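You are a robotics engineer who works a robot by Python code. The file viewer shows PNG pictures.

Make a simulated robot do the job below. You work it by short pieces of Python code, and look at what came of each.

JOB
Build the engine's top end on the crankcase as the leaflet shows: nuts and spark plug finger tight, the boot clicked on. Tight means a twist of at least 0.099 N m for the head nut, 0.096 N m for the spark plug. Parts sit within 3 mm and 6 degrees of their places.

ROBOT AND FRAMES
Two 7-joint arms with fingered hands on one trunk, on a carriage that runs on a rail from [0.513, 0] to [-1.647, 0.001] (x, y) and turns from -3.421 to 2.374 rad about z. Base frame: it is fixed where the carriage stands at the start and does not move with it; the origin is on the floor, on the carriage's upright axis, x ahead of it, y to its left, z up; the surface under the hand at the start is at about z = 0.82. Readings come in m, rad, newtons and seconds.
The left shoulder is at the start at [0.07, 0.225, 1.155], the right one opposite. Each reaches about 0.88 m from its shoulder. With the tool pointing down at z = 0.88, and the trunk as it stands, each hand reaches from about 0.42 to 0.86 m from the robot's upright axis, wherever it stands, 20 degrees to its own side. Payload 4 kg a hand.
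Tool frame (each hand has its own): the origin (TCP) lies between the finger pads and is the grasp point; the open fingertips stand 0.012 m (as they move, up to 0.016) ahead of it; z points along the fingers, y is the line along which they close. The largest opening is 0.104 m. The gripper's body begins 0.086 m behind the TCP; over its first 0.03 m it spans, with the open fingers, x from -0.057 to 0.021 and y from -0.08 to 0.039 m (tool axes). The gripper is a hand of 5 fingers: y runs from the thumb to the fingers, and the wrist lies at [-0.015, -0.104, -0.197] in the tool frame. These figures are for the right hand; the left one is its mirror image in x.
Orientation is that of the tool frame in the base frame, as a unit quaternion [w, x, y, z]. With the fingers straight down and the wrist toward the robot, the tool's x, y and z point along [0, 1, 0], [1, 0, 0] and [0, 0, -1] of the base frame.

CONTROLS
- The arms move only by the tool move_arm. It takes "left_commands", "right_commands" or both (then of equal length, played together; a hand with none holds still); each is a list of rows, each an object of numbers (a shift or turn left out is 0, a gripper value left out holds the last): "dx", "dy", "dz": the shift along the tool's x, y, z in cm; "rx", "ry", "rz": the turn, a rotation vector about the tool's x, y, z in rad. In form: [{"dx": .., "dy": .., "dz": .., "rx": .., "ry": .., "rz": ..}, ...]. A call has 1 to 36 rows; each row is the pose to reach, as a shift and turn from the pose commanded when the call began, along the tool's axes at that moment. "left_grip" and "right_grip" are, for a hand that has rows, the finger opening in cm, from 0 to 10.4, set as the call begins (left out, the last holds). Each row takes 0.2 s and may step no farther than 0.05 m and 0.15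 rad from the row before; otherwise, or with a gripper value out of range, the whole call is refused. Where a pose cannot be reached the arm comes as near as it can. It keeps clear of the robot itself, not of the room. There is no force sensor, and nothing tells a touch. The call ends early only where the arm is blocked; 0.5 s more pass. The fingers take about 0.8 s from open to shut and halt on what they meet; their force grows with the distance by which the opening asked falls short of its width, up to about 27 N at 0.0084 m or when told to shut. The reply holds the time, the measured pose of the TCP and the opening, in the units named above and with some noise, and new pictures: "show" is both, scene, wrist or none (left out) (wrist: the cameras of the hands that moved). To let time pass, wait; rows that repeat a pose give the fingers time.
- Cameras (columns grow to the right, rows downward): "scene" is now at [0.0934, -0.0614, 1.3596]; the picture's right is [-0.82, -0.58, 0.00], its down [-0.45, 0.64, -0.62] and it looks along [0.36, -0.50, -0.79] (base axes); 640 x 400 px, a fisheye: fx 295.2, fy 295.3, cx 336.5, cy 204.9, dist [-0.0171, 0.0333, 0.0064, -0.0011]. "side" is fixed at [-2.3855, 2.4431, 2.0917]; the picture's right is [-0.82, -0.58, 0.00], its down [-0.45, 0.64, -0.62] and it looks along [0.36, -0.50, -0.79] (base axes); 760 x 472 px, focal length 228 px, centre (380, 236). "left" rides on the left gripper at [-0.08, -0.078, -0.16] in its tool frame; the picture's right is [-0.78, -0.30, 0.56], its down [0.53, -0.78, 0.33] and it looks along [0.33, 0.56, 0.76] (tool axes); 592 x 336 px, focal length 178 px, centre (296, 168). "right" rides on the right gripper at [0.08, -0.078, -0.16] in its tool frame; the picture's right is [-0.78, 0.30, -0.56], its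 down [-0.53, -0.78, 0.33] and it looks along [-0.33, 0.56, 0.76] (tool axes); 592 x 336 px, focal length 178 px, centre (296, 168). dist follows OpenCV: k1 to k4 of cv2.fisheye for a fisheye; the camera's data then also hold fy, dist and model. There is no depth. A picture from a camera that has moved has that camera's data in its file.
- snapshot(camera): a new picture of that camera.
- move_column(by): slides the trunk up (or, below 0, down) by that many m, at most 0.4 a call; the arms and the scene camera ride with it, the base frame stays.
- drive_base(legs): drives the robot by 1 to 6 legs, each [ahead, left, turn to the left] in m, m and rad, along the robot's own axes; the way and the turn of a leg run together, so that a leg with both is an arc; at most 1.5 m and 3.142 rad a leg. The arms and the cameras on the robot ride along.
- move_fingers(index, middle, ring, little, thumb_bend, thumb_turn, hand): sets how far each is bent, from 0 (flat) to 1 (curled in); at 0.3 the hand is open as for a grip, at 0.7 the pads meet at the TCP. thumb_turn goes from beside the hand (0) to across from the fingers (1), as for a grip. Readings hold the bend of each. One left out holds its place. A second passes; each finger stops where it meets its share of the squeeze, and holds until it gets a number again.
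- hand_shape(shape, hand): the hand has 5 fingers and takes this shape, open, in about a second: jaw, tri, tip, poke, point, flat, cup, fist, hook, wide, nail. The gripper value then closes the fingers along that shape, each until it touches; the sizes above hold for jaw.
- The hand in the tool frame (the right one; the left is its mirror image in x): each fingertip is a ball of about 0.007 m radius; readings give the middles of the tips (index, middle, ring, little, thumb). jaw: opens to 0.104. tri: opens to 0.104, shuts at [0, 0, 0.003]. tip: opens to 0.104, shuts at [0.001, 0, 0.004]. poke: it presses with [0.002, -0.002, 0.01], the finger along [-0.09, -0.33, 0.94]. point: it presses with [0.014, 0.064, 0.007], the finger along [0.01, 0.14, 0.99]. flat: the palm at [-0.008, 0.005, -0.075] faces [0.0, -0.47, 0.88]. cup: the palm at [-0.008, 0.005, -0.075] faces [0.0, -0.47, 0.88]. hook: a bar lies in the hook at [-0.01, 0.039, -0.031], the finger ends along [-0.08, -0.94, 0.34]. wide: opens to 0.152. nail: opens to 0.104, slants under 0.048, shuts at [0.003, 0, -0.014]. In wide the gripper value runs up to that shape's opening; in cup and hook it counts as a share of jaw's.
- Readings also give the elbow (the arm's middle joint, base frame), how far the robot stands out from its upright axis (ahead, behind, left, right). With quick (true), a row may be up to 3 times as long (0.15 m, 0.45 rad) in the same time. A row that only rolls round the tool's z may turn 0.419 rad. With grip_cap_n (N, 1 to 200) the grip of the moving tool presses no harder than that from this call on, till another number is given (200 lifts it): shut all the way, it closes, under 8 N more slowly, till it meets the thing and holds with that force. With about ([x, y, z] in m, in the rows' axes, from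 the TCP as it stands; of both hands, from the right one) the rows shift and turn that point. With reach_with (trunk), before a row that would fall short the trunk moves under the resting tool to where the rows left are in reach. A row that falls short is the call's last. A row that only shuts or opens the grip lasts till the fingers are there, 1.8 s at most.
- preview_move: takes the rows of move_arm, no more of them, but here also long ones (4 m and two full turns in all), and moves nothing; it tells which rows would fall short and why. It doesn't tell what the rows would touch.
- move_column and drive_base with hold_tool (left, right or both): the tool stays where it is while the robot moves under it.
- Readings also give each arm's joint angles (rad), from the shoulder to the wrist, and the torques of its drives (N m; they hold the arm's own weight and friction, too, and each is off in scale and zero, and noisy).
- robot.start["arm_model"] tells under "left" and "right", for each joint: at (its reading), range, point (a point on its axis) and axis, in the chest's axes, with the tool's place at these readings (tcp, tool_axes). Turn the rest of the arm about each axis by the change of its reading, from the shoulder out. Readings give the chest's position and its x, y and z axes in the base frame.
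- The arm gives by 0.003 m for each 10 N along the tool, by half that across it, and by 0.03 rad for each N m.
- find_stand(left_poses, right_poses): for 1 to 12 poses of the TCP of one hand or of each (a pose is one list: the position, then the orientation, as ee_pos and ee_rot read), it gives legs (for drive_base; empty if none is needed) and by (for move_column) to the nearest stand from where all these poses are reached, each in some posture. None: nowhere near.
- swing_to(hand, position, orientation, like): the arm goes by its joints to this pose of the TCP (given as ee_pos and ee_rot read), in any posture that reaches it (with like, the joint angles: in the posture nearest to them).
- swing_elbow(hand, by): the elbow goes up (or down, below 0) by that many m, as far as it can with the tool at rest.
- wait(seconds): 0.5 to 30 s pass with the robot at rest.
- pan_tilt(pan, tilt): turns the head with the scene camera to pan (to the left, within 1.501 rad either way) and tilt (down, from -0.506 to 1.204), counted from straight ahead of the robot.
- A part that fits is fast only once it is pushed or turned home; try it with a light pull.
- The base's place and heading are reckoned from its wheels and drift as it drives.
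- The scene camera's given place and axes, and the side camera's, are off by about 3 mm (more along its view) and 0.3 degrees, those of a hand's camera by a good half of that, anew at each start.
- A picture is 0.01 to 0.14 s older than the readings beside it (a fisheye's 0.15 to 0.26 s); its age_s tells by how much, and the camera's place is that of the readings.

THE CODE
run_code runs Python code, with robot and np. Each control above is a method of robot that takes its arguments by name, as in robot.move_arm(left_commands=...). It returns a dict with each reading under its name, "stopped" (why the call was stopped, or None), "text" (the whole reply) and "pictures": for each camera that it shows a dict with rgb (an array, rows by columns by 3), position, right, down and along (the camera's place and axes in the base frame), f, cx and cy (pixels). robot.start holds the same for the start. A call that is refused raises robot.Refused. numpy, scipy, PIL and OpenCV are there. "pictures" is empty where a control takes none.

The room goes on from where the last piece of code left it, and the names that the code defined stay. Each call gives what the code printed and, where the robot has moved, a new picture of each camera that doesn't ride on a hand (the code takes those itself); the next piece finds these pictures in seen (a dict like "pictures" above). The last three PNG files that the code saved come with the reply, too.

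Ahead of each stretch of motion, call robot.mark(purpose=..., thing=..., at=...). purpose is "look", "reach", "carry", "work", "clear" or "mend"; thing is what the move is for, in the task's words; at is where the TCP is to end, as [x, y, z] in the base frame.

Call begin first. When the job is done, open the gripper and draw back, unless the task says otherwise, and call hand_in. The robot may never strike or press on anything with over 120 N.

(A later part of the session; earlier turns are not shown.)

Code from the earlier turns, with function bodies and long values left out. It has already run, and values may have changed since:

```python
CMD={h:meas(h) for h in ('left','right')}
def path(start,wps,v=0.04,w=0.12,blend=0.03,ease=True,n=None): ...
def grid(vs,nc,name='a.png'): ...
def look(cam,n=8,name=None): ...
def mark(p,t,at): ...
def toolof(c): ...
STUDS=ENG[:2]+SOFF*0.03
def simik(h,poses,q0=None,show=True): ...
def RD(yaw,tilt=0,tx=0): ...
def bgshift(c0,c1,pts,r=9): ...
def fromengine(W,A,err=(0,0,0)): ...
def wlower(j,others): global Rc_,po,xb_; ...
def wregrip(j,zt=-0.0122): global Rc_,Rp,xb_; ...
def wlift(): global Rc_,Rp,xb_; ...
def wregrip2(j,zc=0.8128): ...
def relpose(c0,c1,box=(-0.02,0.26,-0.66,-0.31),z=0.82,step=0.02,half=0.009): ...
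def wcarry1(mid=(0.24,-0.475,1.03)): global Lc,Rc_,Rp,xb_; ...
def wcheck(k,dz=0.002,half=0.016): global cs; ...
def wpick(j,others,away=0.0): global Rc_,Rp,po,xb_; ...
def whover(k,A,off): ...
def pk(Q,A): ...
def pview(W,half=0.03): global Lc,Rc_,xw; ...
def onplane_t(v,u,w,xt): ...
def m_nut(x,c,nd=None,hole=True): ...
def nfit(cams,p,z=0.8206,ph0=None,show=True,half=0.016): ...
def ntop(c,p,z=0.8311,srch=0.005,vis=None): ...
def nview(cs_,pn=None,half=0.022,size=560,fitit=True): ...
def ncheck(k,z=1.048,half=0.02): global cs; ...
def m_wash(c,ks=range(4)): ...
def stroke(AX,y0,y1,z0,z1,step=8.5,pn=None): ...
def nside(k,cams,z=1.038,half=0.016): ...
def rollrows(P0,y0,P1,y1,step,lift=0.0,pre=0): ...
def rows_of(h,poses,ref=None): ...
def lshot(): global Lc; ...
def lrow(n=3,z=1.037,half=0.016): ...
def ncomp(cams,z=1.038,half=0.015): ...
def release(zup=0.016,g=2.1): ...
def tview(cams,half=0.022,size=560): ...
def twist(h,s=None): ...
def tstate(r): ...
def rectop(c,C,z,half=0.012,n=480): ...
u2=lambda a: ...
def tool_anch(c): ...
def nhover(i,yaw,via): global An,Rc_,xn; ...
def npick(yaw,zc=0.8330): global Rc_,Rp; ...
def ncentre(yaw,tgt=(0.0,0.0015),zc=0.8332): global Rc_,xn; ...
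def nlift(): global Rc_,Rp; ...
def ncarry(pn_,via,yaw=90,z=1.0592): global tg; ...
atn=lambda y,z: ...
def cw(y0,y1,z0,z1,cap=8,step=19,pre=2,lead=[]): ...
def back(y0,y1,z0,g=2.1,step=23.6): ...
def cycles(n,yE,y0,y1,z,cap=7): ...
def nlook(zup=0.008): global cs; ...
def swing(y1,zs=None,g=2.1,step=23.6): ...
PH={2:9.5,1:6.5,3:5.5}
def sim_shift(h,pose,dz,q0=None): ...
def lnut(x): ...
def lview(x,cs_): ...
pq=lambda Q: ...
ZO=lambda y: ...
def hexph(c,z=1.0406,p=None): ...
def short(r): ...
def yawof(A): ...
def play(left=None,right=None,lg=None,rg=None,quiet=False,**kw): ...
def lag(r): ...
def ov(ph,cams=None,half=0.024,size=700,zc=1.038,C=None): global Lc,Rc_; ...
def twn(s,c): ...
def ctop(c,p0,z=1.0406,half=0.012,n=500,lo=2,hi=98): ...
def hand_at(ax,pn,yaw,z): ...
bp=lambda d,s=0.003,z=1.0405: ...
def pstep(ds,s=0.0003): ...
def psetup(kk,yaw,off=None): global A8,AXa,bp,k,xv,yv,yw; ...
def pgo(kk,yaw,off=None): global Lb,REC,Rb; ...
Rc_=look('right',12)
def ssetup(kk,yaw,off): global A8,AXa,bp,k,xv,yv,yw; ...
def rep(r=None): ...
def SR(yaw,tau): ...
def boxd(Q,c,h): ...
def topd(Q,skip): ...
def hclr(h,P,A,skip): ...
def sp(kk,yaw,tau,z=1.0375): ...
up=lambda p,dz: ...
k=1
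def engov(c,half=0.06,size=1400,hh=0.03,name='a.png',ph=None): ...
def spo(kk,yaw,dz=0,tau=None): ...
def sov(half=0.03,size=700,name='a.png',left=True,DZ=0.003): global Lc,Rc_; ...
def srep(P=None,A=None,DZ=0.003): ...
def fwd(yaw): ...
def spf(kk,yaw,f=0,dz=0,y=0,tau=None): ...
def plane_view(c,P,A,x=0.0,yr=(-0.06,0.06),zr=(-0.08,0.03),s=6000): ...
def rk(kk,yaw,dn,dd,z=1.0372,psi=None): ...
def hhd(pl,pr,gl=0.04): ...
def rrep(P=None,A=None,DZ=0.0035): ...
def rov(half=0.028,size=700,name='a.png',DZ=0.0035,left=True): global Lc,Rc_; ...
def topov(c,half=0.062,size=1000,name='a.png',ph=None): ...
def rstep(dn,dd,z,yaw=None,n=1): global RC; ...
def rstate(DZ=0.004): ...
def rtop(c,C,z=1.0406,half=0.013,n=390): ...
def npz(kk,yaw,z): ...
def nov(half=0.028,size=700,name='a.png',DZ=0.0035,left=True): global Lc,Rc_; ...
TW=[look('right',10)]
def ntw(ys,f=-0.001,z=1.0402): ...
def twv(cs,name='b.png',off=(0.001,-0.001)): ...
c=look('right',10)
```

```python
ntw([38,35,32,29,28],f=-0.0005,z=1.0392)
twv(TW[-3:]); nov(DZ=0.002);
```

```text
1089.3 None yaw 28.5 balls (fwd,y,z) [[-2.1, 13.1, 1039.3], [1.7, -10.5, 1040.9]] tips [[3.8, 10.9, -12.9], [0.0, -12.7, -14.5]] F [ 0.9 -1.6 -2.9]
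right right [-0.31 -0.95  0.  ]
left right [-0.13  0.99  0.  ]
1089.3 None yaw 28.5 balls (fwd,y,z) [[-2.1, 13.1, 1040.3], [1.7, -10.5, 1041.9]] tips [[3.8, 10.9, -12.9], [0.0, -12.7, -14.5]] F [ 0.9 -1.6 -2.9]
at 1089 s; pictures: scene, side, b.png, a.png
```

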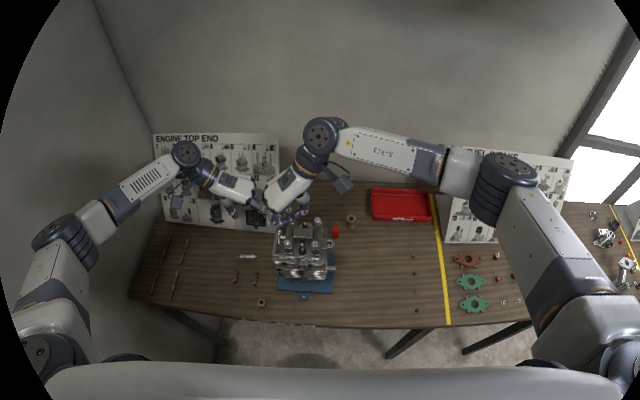

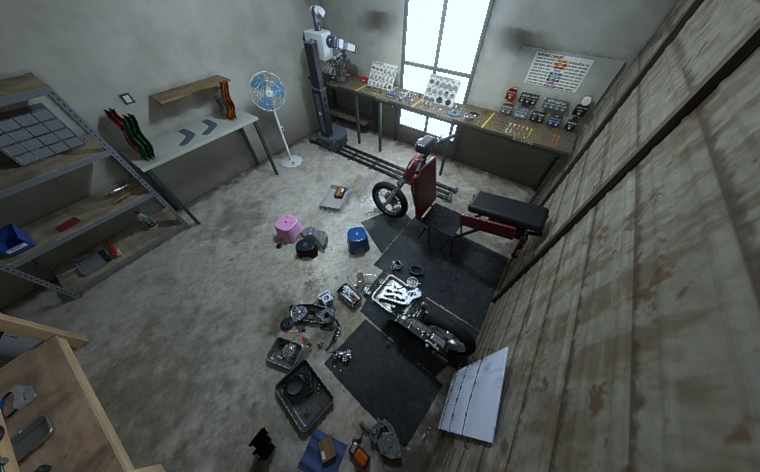

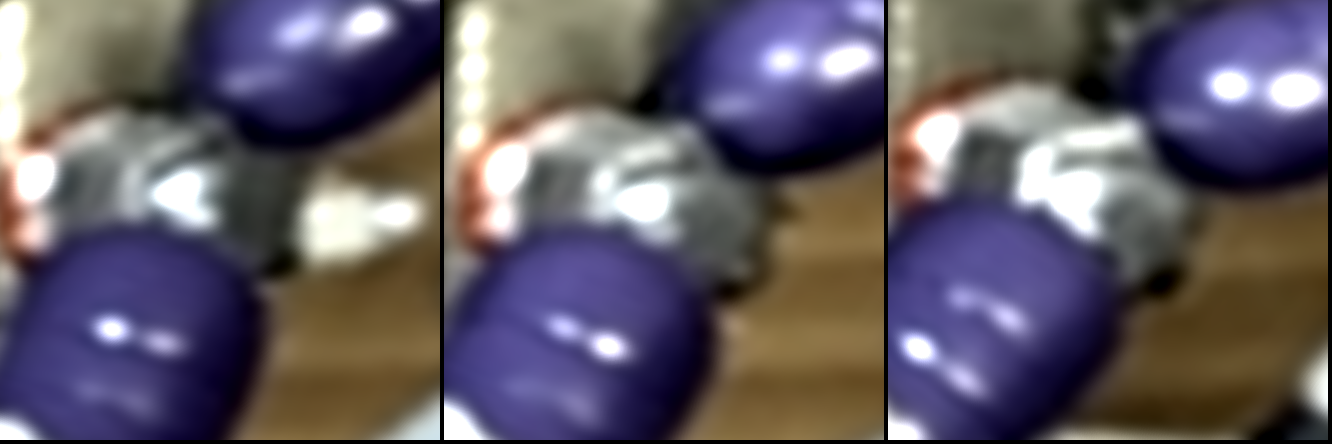

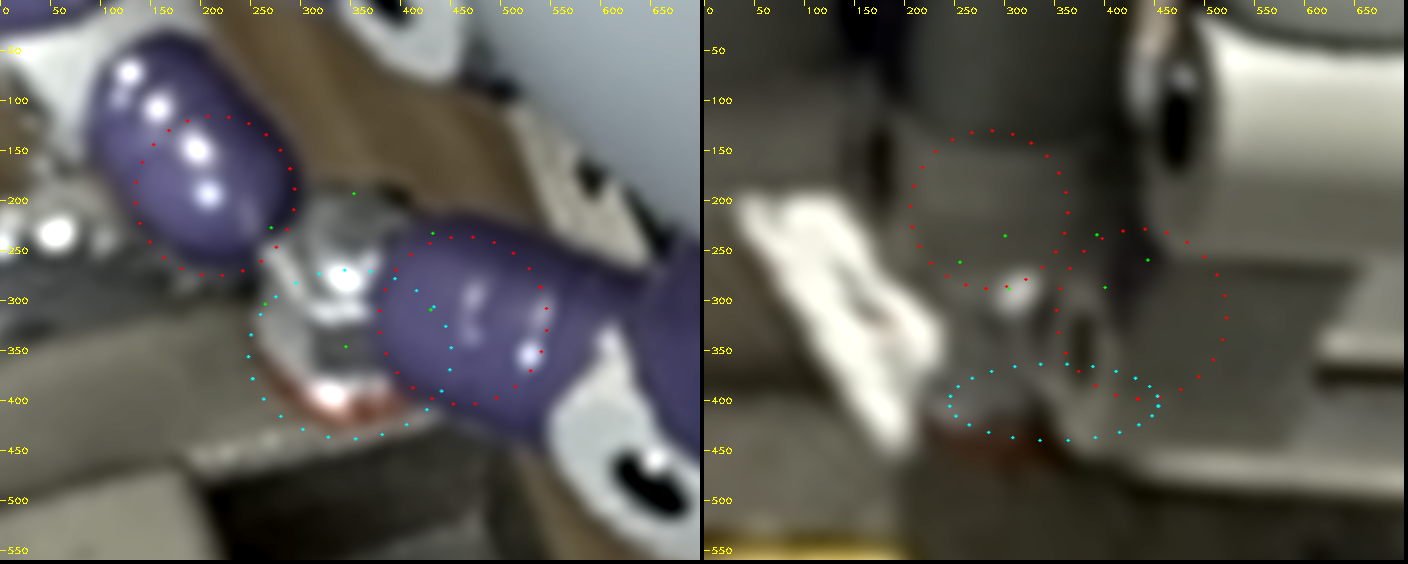

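```python
PH[1]=14
p1=[npz(1,29,z) for z in (1.040,1.040,1.046,1.058)]
p2=path(p1[-1],[npz(1,60,1.068),npz(0,140,1.066),npz(0,159,1.056)],0.04,0.14)
print(len(p2),round(min(hhd(CMD['left'],q_) for q_ in p2+[npz(0,y,1.04) for y in (159,140,119)]),3)); o=simik('right',p2)
```

```text
18 0.047
[[ 1.252  0.155 -1.491  1.26  -1.3    1.183  2.004  0.026 -0.401  1.273]
 [ 1.269  0.065 -1.479  1.114 -1.234  1.368  1.726  0.057 -0.403  1.279]
 [ 1.291 -0.029 -1.49   0.982 -1.208  1.539  1.476  0.088 -0.403  1.286]
 [ 1.304 -0.106 -1.52   0.912 -1.215  1.675  1.261  0.114 -0.4    1.291]
 [ 1.318 -0.173 -1.561  0.875 -1.241  1.787  1.057  0.137 -0.395  1.295]
 [ 1.331 -0.227 -1.608  0.877 -1.282  1.874  0.865  0.154 -0.391  1.3  ]
 [ 1.345 -0.265 -1.658  0.921 -1.333  1.934  0.686  0.167 -0.387  1.304]
 [ 1.362 -0.291 -1.709  0.992 -1.393  1.971  0.512  0.175 -0.385  1.309]
 [ 1.377 -0.314 -1.771  1.048 -1.474  1.978  0.31   0.182 -0.383  1.313]] [ 1.382 -0.318 -1.787  1.065 -1.495  1.975  0.261  0.183 -0.383  1.314]
at 1089 s; pictures: none, as the robot has not moved
```

```python
mark('clear','head nut B',npz(1,29,1.058)[0])
r=play(right=p1,rg=2.3,quiet=True); srep()
k=0; mark('reach','head nut A',npz(0,159,1.04)[0])
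r=play(right=p2+[p2[-1]]); nov(DZ=0.0025);
v=topov(Rc_,name='b.png')
```

```text
1090.5 None yaw 29.1 balls (fwd,y,z) [[0.4, 19.3, 1057.6], [1.3, -20.8, 1059.2]] tips [[2.6, 19.4, -14.2], [1.7, -20.7, -15.6]] F [ 0.2 -0.4 -0. ]
t 1094.5 stopped: None
  right [ 0.39  -0.415  1.044] err [ 2.7  1.6 -0.6] [-0.   0.4  0.1] gap 0.0239 F [-0.2 -0.1 -0.2] q [1.39, -0.33, -1.8, 1.06, -1.48, 1.98, 0.26]
right right [ 0.9   0.44 -0.  ]
left right [ 0.12  0.99 -0.  ]
1094.5 None yaw 159.2 balls (fwd,y,z) [[2.4, 17.1, 1057.6], [3.3, -23.0, 1058.7]] tips [[2.6, 19.4, -14.2], [1.7, -20.7, -15.6]] F [-0.2  0.2 -0.2]
at 1095 s; pictures: scene, side, a.png, b.png
```

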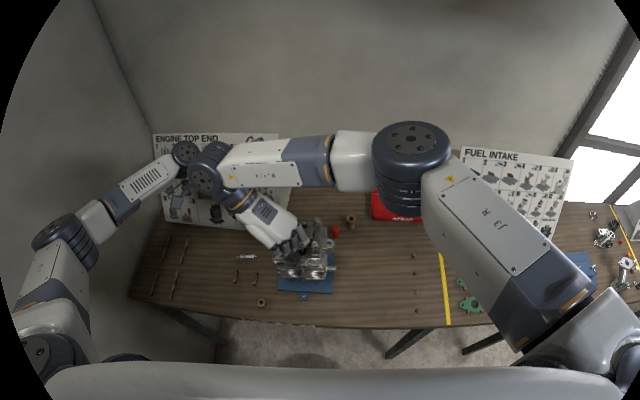

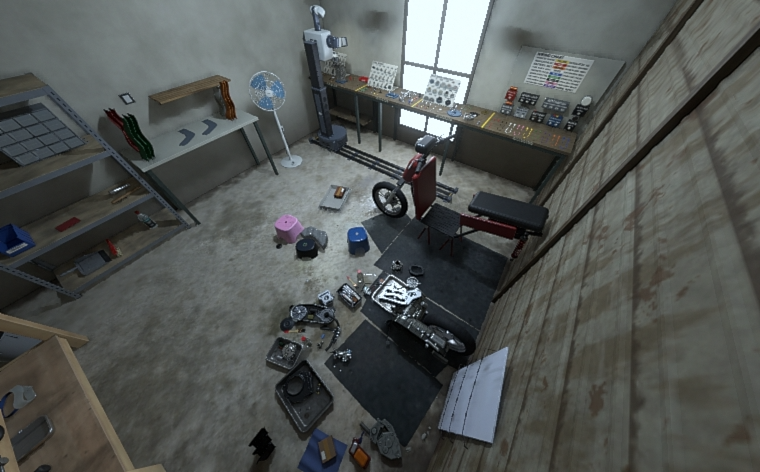

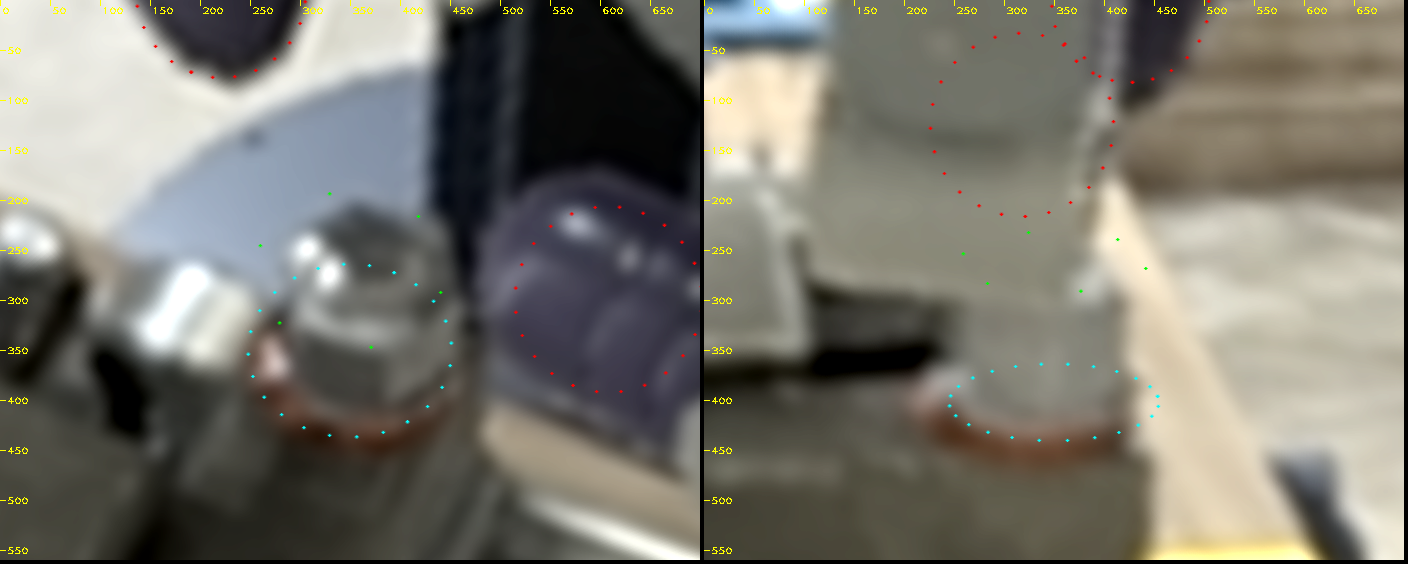

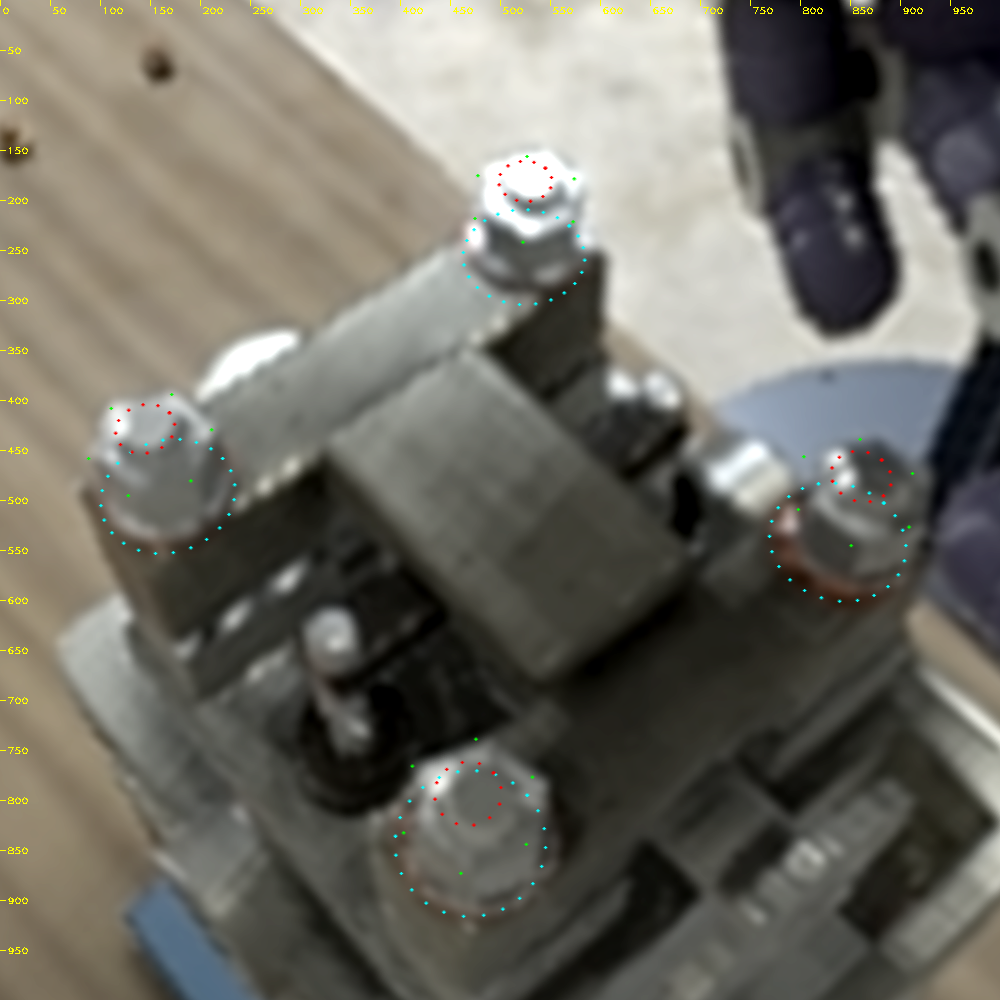

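```python
NO=np.array([-0.0026,-0.0022,0.003])
r=play(right=[npz(0,158,z) for z in (1.049,1.043,1.0398,1.0398)],quiet=True); srep(*toolof(look('right',8)))
mark('work','head nut A',npz(0,120,1.04)[0])
r=play(right=[npz(0,158,1.0398)],rg=0,grip_cap_n=27,quiet=True)
nov(DZ=0.0025); TW=[Rc_]
```

```text
1095.6 None yaw 158.1 balls (fwd,y,z) [[-0.6, 19.5, 1040.5], [0.3, -20.6, 1041.5]] tips [[2.6, 19.4, -14.2], [1.7, -20.7, -15.6]] F [-0.6 -0.1 -1.1]
right right [ 0.92  0.4  -0.  ]
left right [ 0.12  0.99 -0.  ]
1097.4 None yaw 158.2 balls (fwd,y,z) [[-0.7, 10.5, 1040.7], [-0.1, -13.4, 1042.3]] tips [[3.6, 9.5, -13.0], [3.0, -14.4, -14.8]] F [-0.5  0.4 -3.5]
at 1097 s; pictures: scene, side, a.png
```

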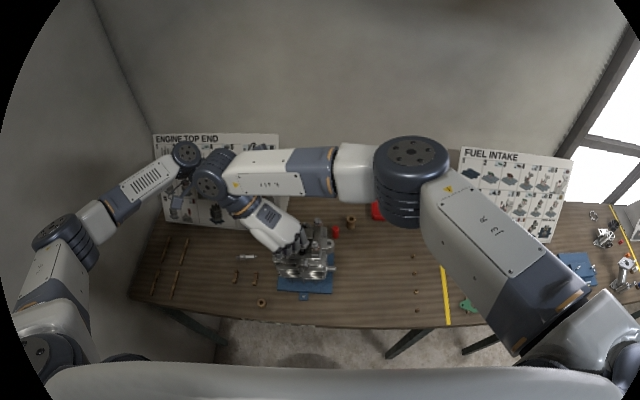

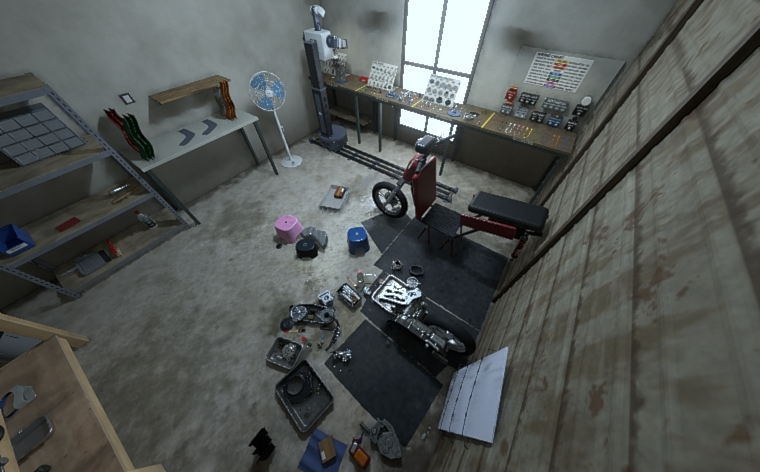

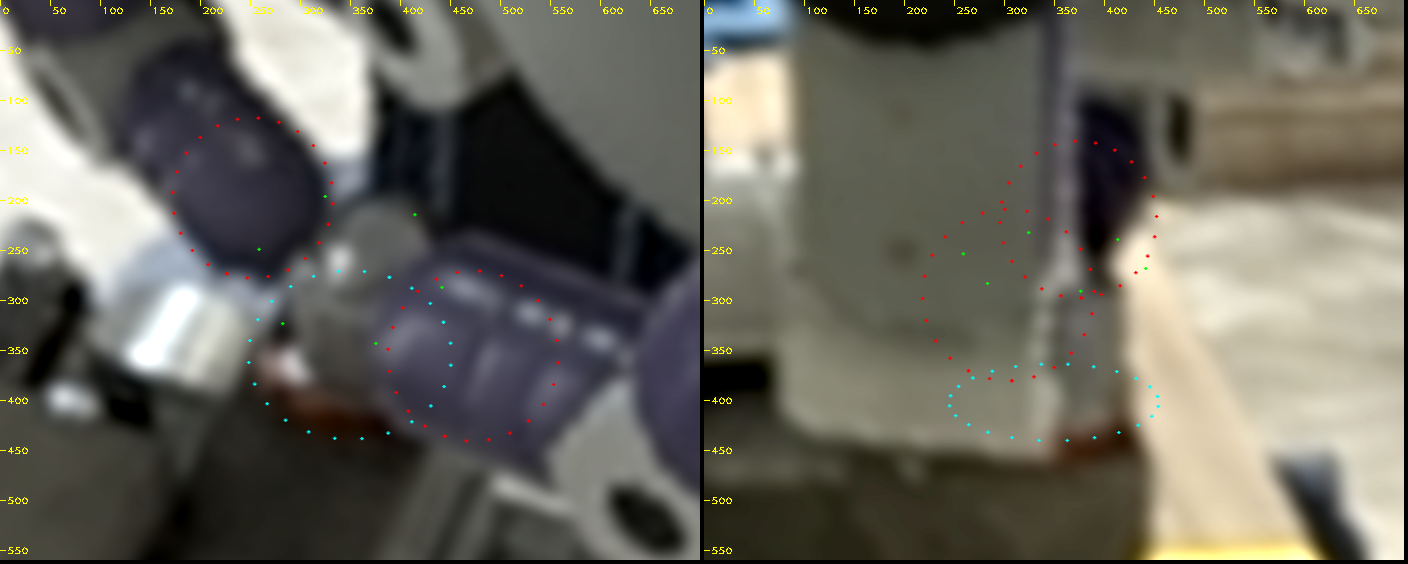

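```python
ntw([156,152,148,144,140,138],f=0.001,z=1.0392); ntw([136,132,128,124,121,120],f=0.001,z=1.039)
twv(TW); nov(DZ=0.0025);
```

```text
1099.2 None yaw 138.5 balls (fwd,y,z) [[-3.6, 10.7, 1040.0], [-1.4, -13.0, 1042.3]] tips [[3.6, 9.5, -13.0], [1.4, -14.1, -15.4]] F [ 2.  -1.9 -5.5]
1100.9 None yaw 120.6 balls (fwd,y,z) [[-2.7, 8.7, 1039.8], [2.2, -14.6, 1041.9]] tips [[4.2, 9.9, -12.9], [-0.7, -13.4, -15.1]] F [ 3.  -2.4 -7.8]
right right [ 0.97 -0.24  0.  ]
left right [ 0.12  0.99 -0.  ]
1100.9 None yaw 120.6 balls (fwd,y,z) [[-2.7, 8.7, 1040.3], [2.2, -14.6, 1042.4]] tips [[4.2, 9.9, -12.9], [-0.7, -13.4, -15.1]] F [ 3.  -2.4 -7.8]
at 1101 s; pictures: scene, side, b.png, a.png
```

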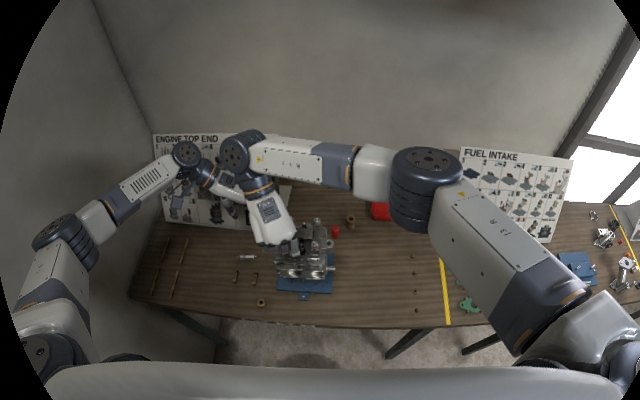

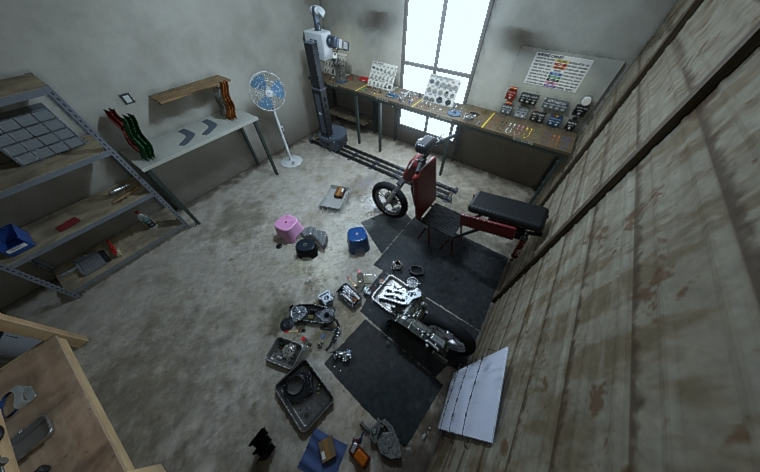

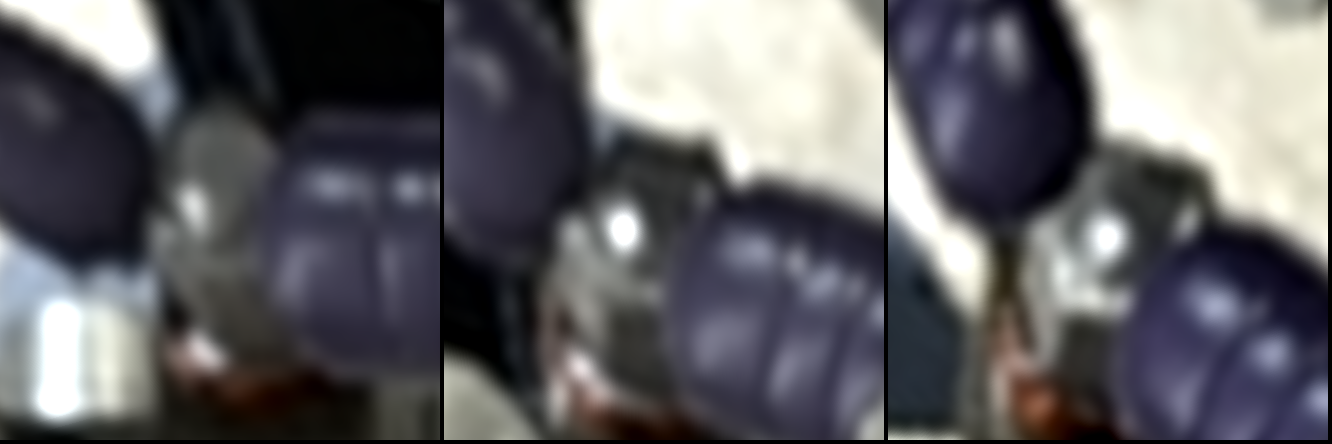

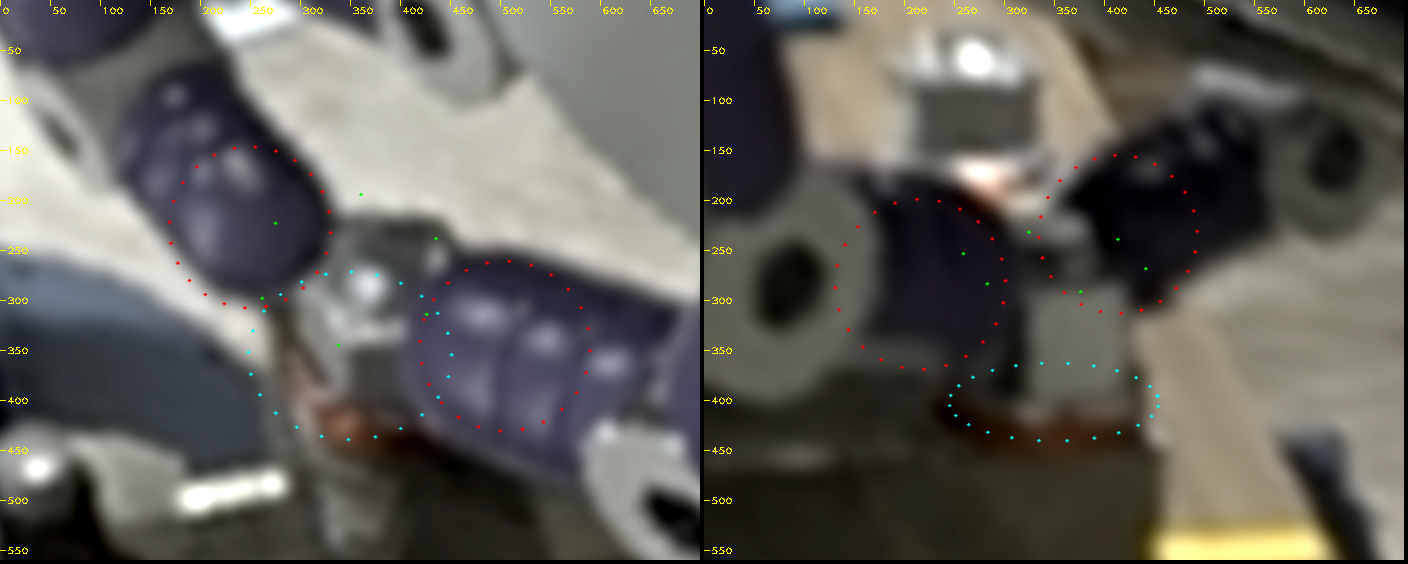

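```python
PH[0]=44
p1=[npz(0,121,z) for z in (1.040,1.040,1.046,1.058)]
mark('clear','head nut A',p1[-1][0])
r=play(right=p1,rg=2.3,quiet=True)
p2=path(p1[-1],[npz(0,126,1.066),npz(3,150,1.066),npz(3,156,1.056)],0.03,0.14)
k=3; mark('reach','head nut D',npz(3,156,1.04)[0])
r=play(right=p2+[p2[-1]]); nov(DZ=0.0025);
v=topov(Rc_,name='b.png')
```

```text
t 1104.2 stopped: None
  right [ 0.327 -0.479  1.046] err [ 1.2 -0.1  1.4] [-0.2  0.4  0.3] gap 0.0231 F [-0.1 -0.3 -1.4] q [1.4, -0.17, -1.76, 1.05, -1.56, 2.0, 0.14]
right right [ 0.93  0.37 -0.  ]
left right [-0.11  0.99  0.  ]
1104.2 None yaw 156.1 balls (fwd,y,z) [[-1.7, 16.8, 1056.9], [-1.9, -20.4, 1059.8]] tips [[2.1, 18.5, -12.3], [2.3, -18.7, -15.5]] F [-0.3 -0.  -1.4]
at 1104 s; pictures: scene, side, a.png, b.png
```

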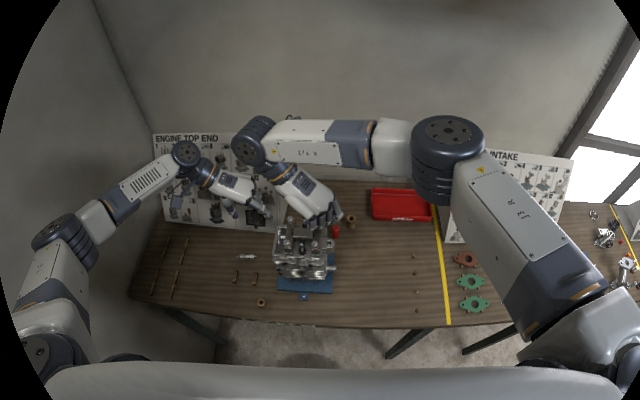

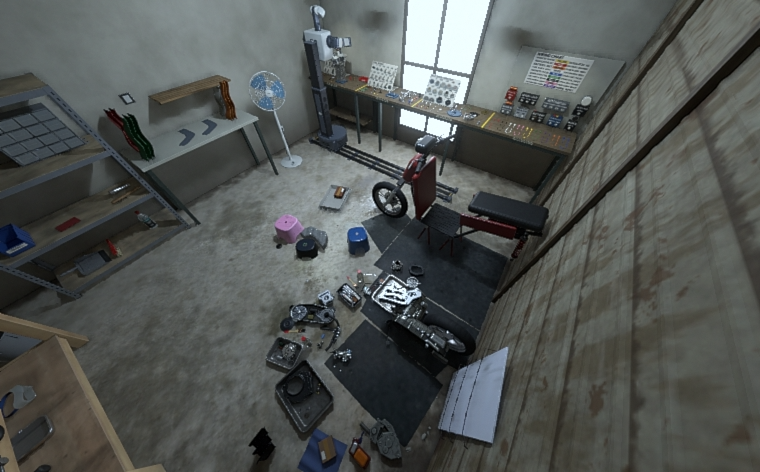

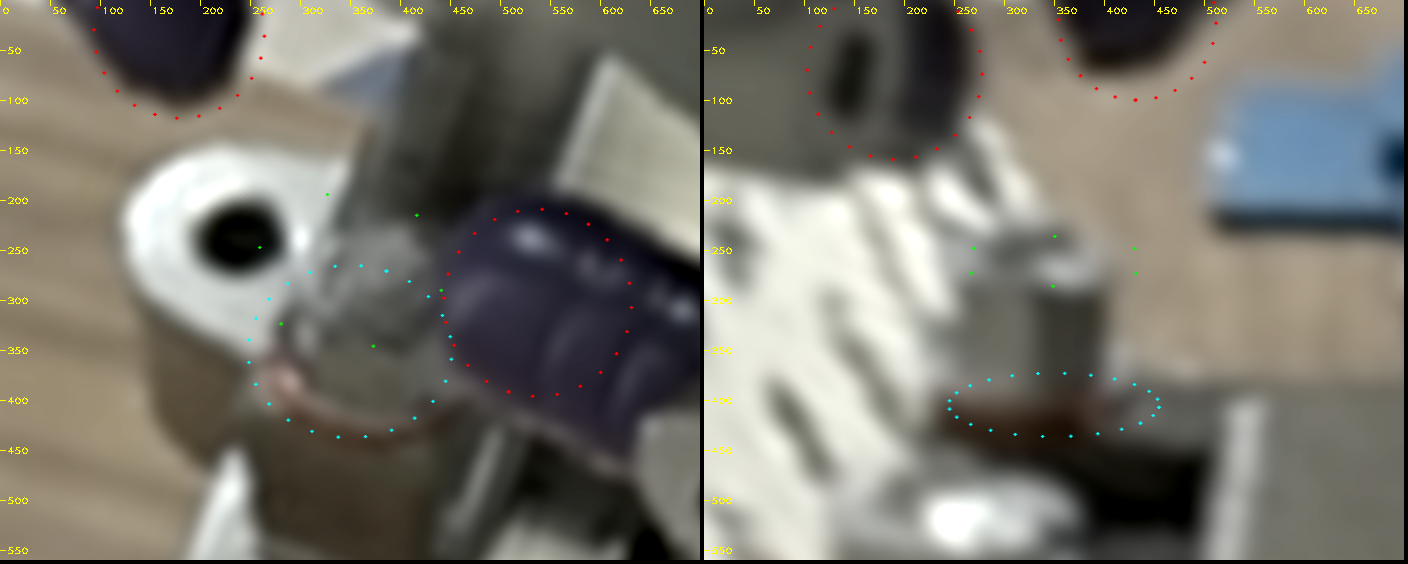

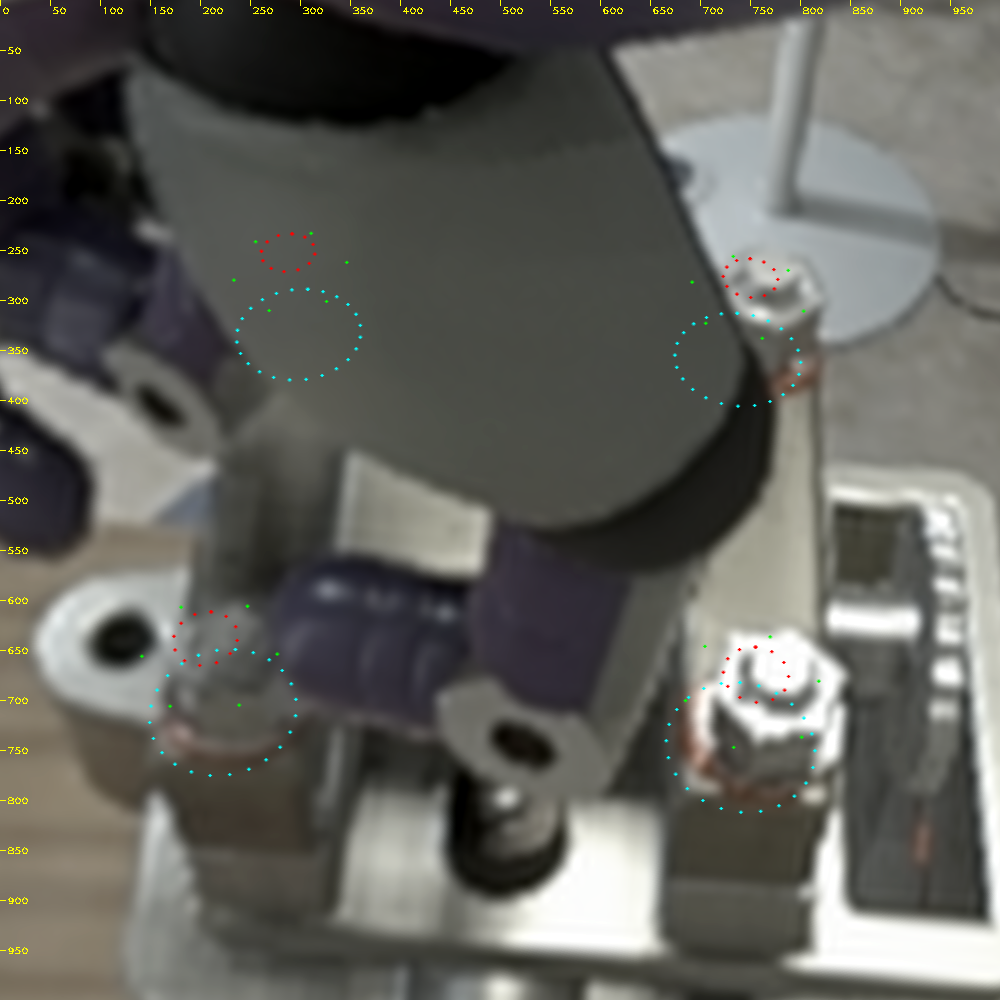

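```python
NO=np.array([-0.0018,0.0,0.003])
r=play(right=[npz(3,155,z) for z in (1.049,1.043,1.039,1.039)],quiet=True); srep(*toolof(look('right',8)))
mark('work','head nut D',npz(3,88,1.04)[0])
r=play(right=[npz(3,155,1.039)],rg=0,grip_cap_n=27,quiet=True)
nov(DZ=0.002); TW=[Rc_]
```

```text
1105.2 None yaw 155.1 balls (fwd,y,z) [[2.2, 18.4, 1038.2], [2.0, -18.8, 1041.1]] tips [[2.1, 18.5, -12.3], [2.3, -18.7, -15.5]] F [-0.7  0.3 -1.7]
right right [ 0.94  0.35 -0.  ]
left right [-0.11  0.99  0.  ]
1107.0 None yaw 155.2 balls (fwd,y,z) [[-1.2, 9.4, 1041.6], [-0.6, -13.5, 1042.3]] tips [[3.7, 9.6, -13.8], [3.1, -13.3, -14.7]] F [-0.5 -0.4 -3.4]
at 1107 s; pictures: scene, side, a.png
```

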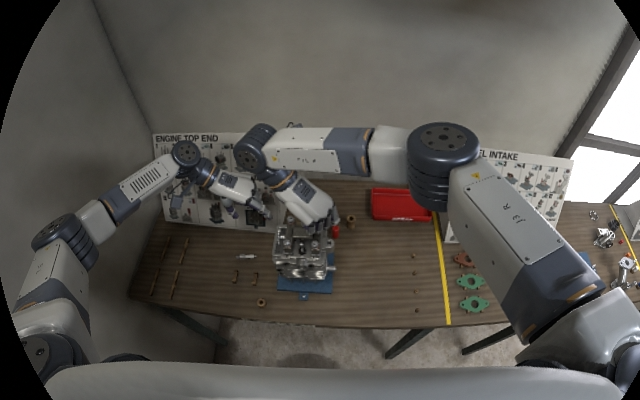

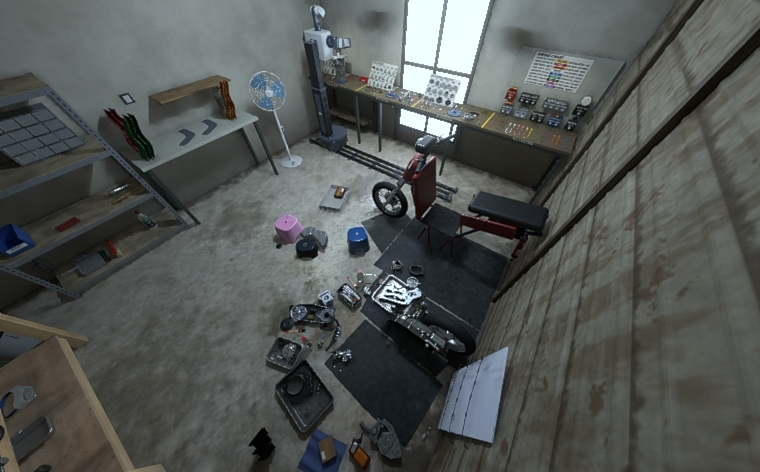

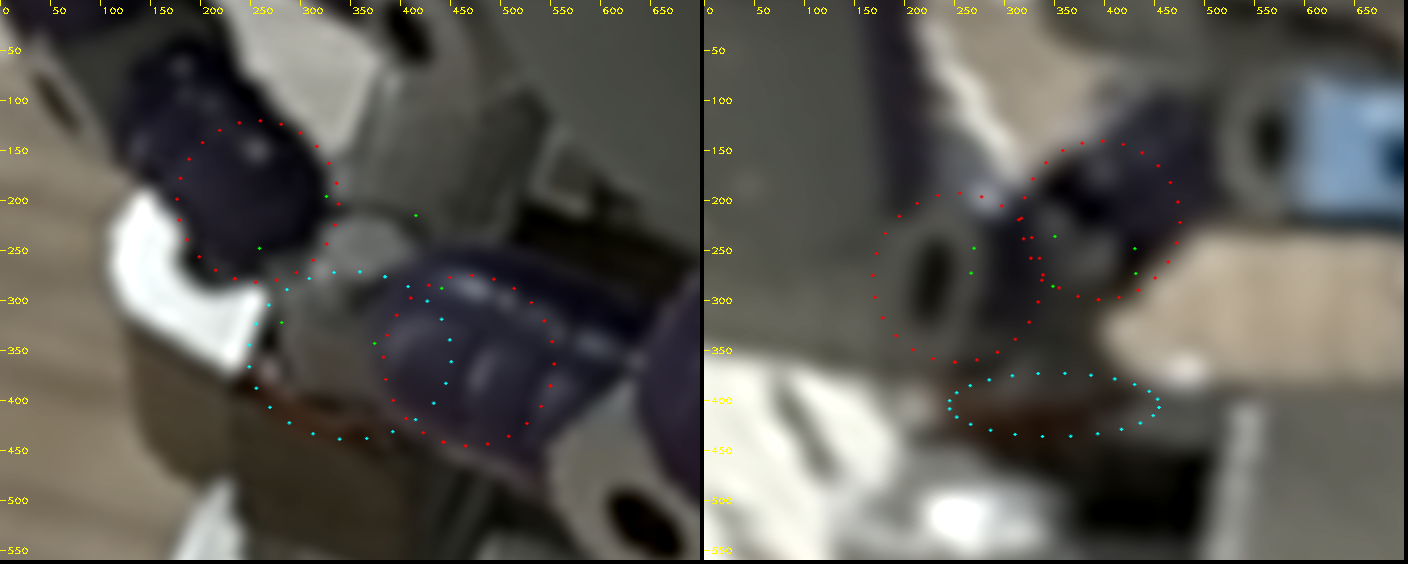

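```python
ntw([152,146,140,134,128,122,118],f=0.0,z=1.0388)
NO=np.array([-0.0012,0.0,0.003])
ntw([115,110,105,101,100],f=0.0,z=1.0388)
twv(TW); nov(DZ=0.0025);
```

```text
1108.9 None yaw 118.3 balls (fwd,y,z) [[0.4, 9.7, 1040.9], [2.2, -13.0, 1041.5]] tips [[3.7, 9.6, -13.8], [1.9, -13.1, -14.5]] F [ 0.3  1.5 -5.8]
1110.1 None yaw 100.7 balls (fwd,y,z) [[0.5, 11.2, 1041.2], [2.6, -12.5, 1043.4]] tips [[3.8, 10.9, -13.3], [1.7, -12.8, -15.6]] F [ 0.2 -1.4 -2.8]
right right [ 0.84 -0.55  0.  ]
left right [-0.11  0.99  0.  ]
1110.1 None yaw 100.7 balls (fwd,y,z) [[0.5, 11.2, 1041.7], [2.6, -12.5, 1043.9]] tips [[3.8, 10.9, -13.3], [1.7, -12.8, -15.6]] F [ 0.2 -1.4 -2.8]
at 1110 s; pictures: scene, side, b.png, a.png
```

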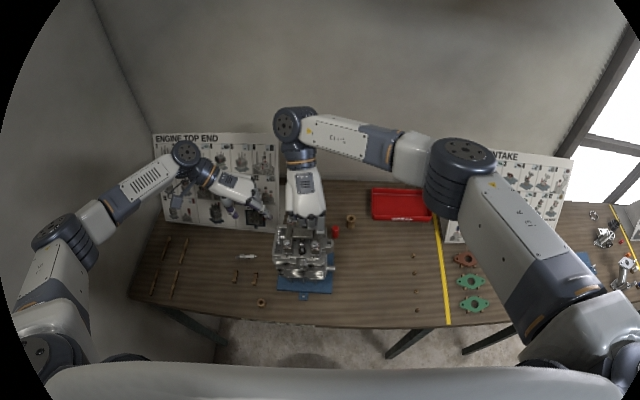

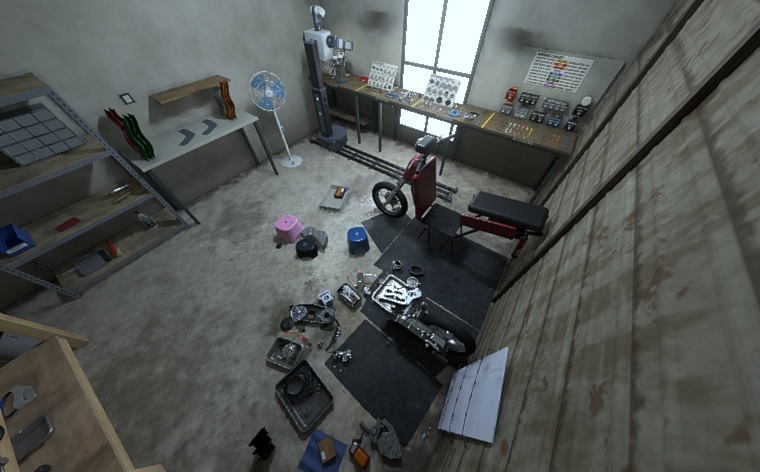

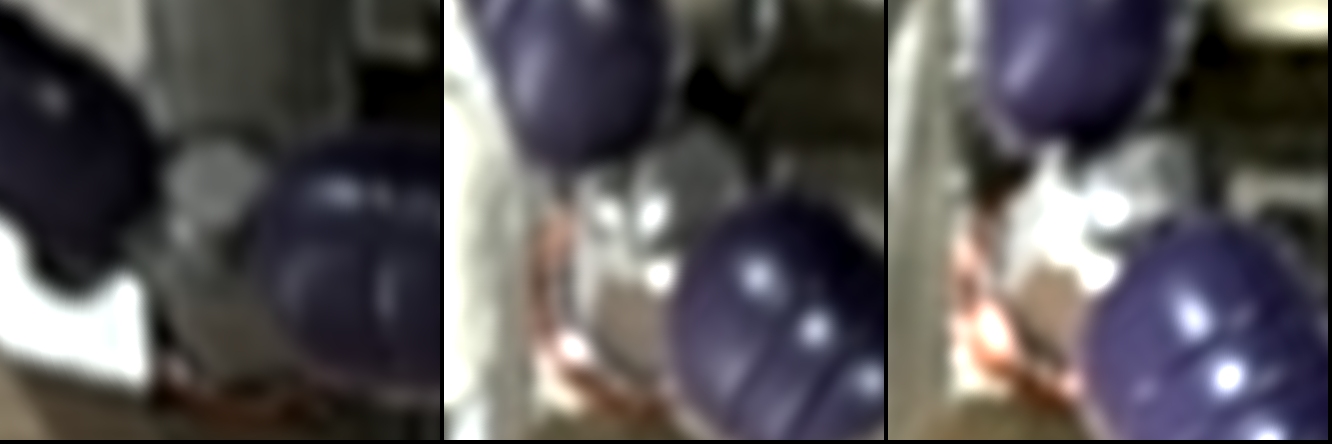

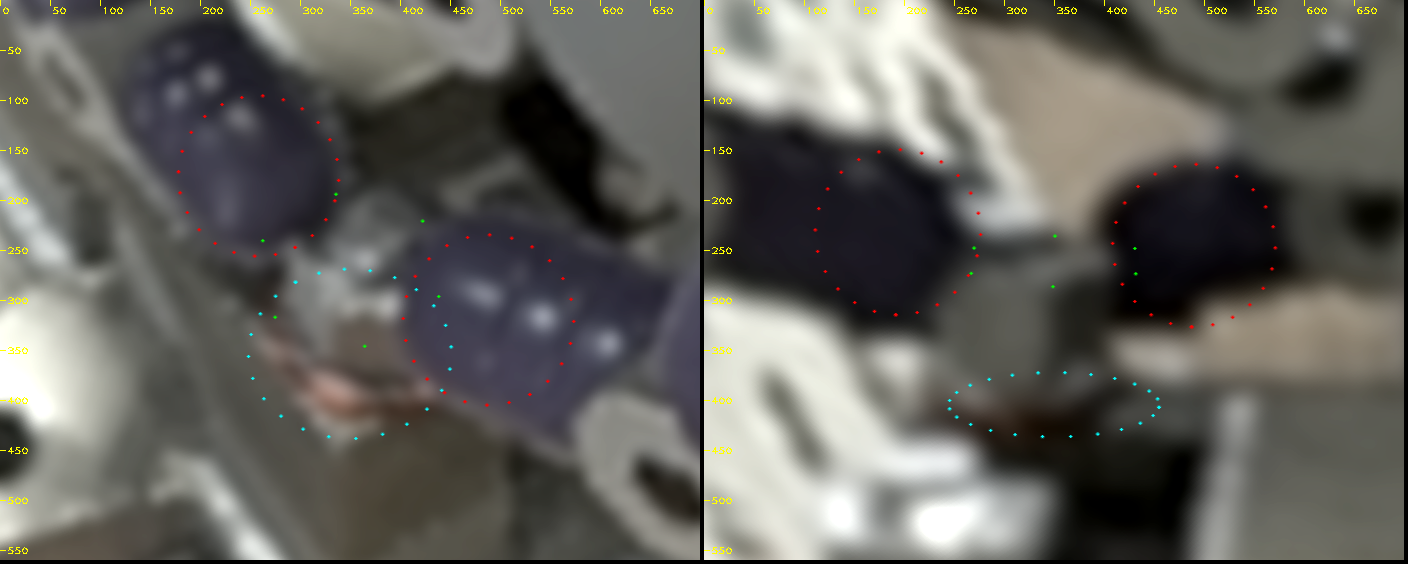

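```python
ntw([98,94,90,86,85],f=-0.0005,z=1.0375)
twv(TW[-3:]); nov(DZ=0.0025);
```

```text
1111.4 None yaw 85.7 balls (fwd,y,z) [[-0.5, 10.7, 1039.9], [3.1, -13.5, 1041.7]] tips [[3.8, 10.9, -13.3], [0.3, -13.3, -15.2]] F [ 1.  -0.5 -7.4]
right right [ 0.66 -0.75  0.  ]
left right [-0.11  0.99  0.  ]
1111.4 None yaw 85.7 balls (fwd,y,z) [[-0.5, 10.7, 1040.4], [3.1, -13.5, 1042.2]] tips [[3.8, 10.9, -13.3], [0.3, -13.3, -15.2]] F [ 1.  -0.5 -7.4]
at 1111 s; pictures: scene, side, b.png, a.png
```

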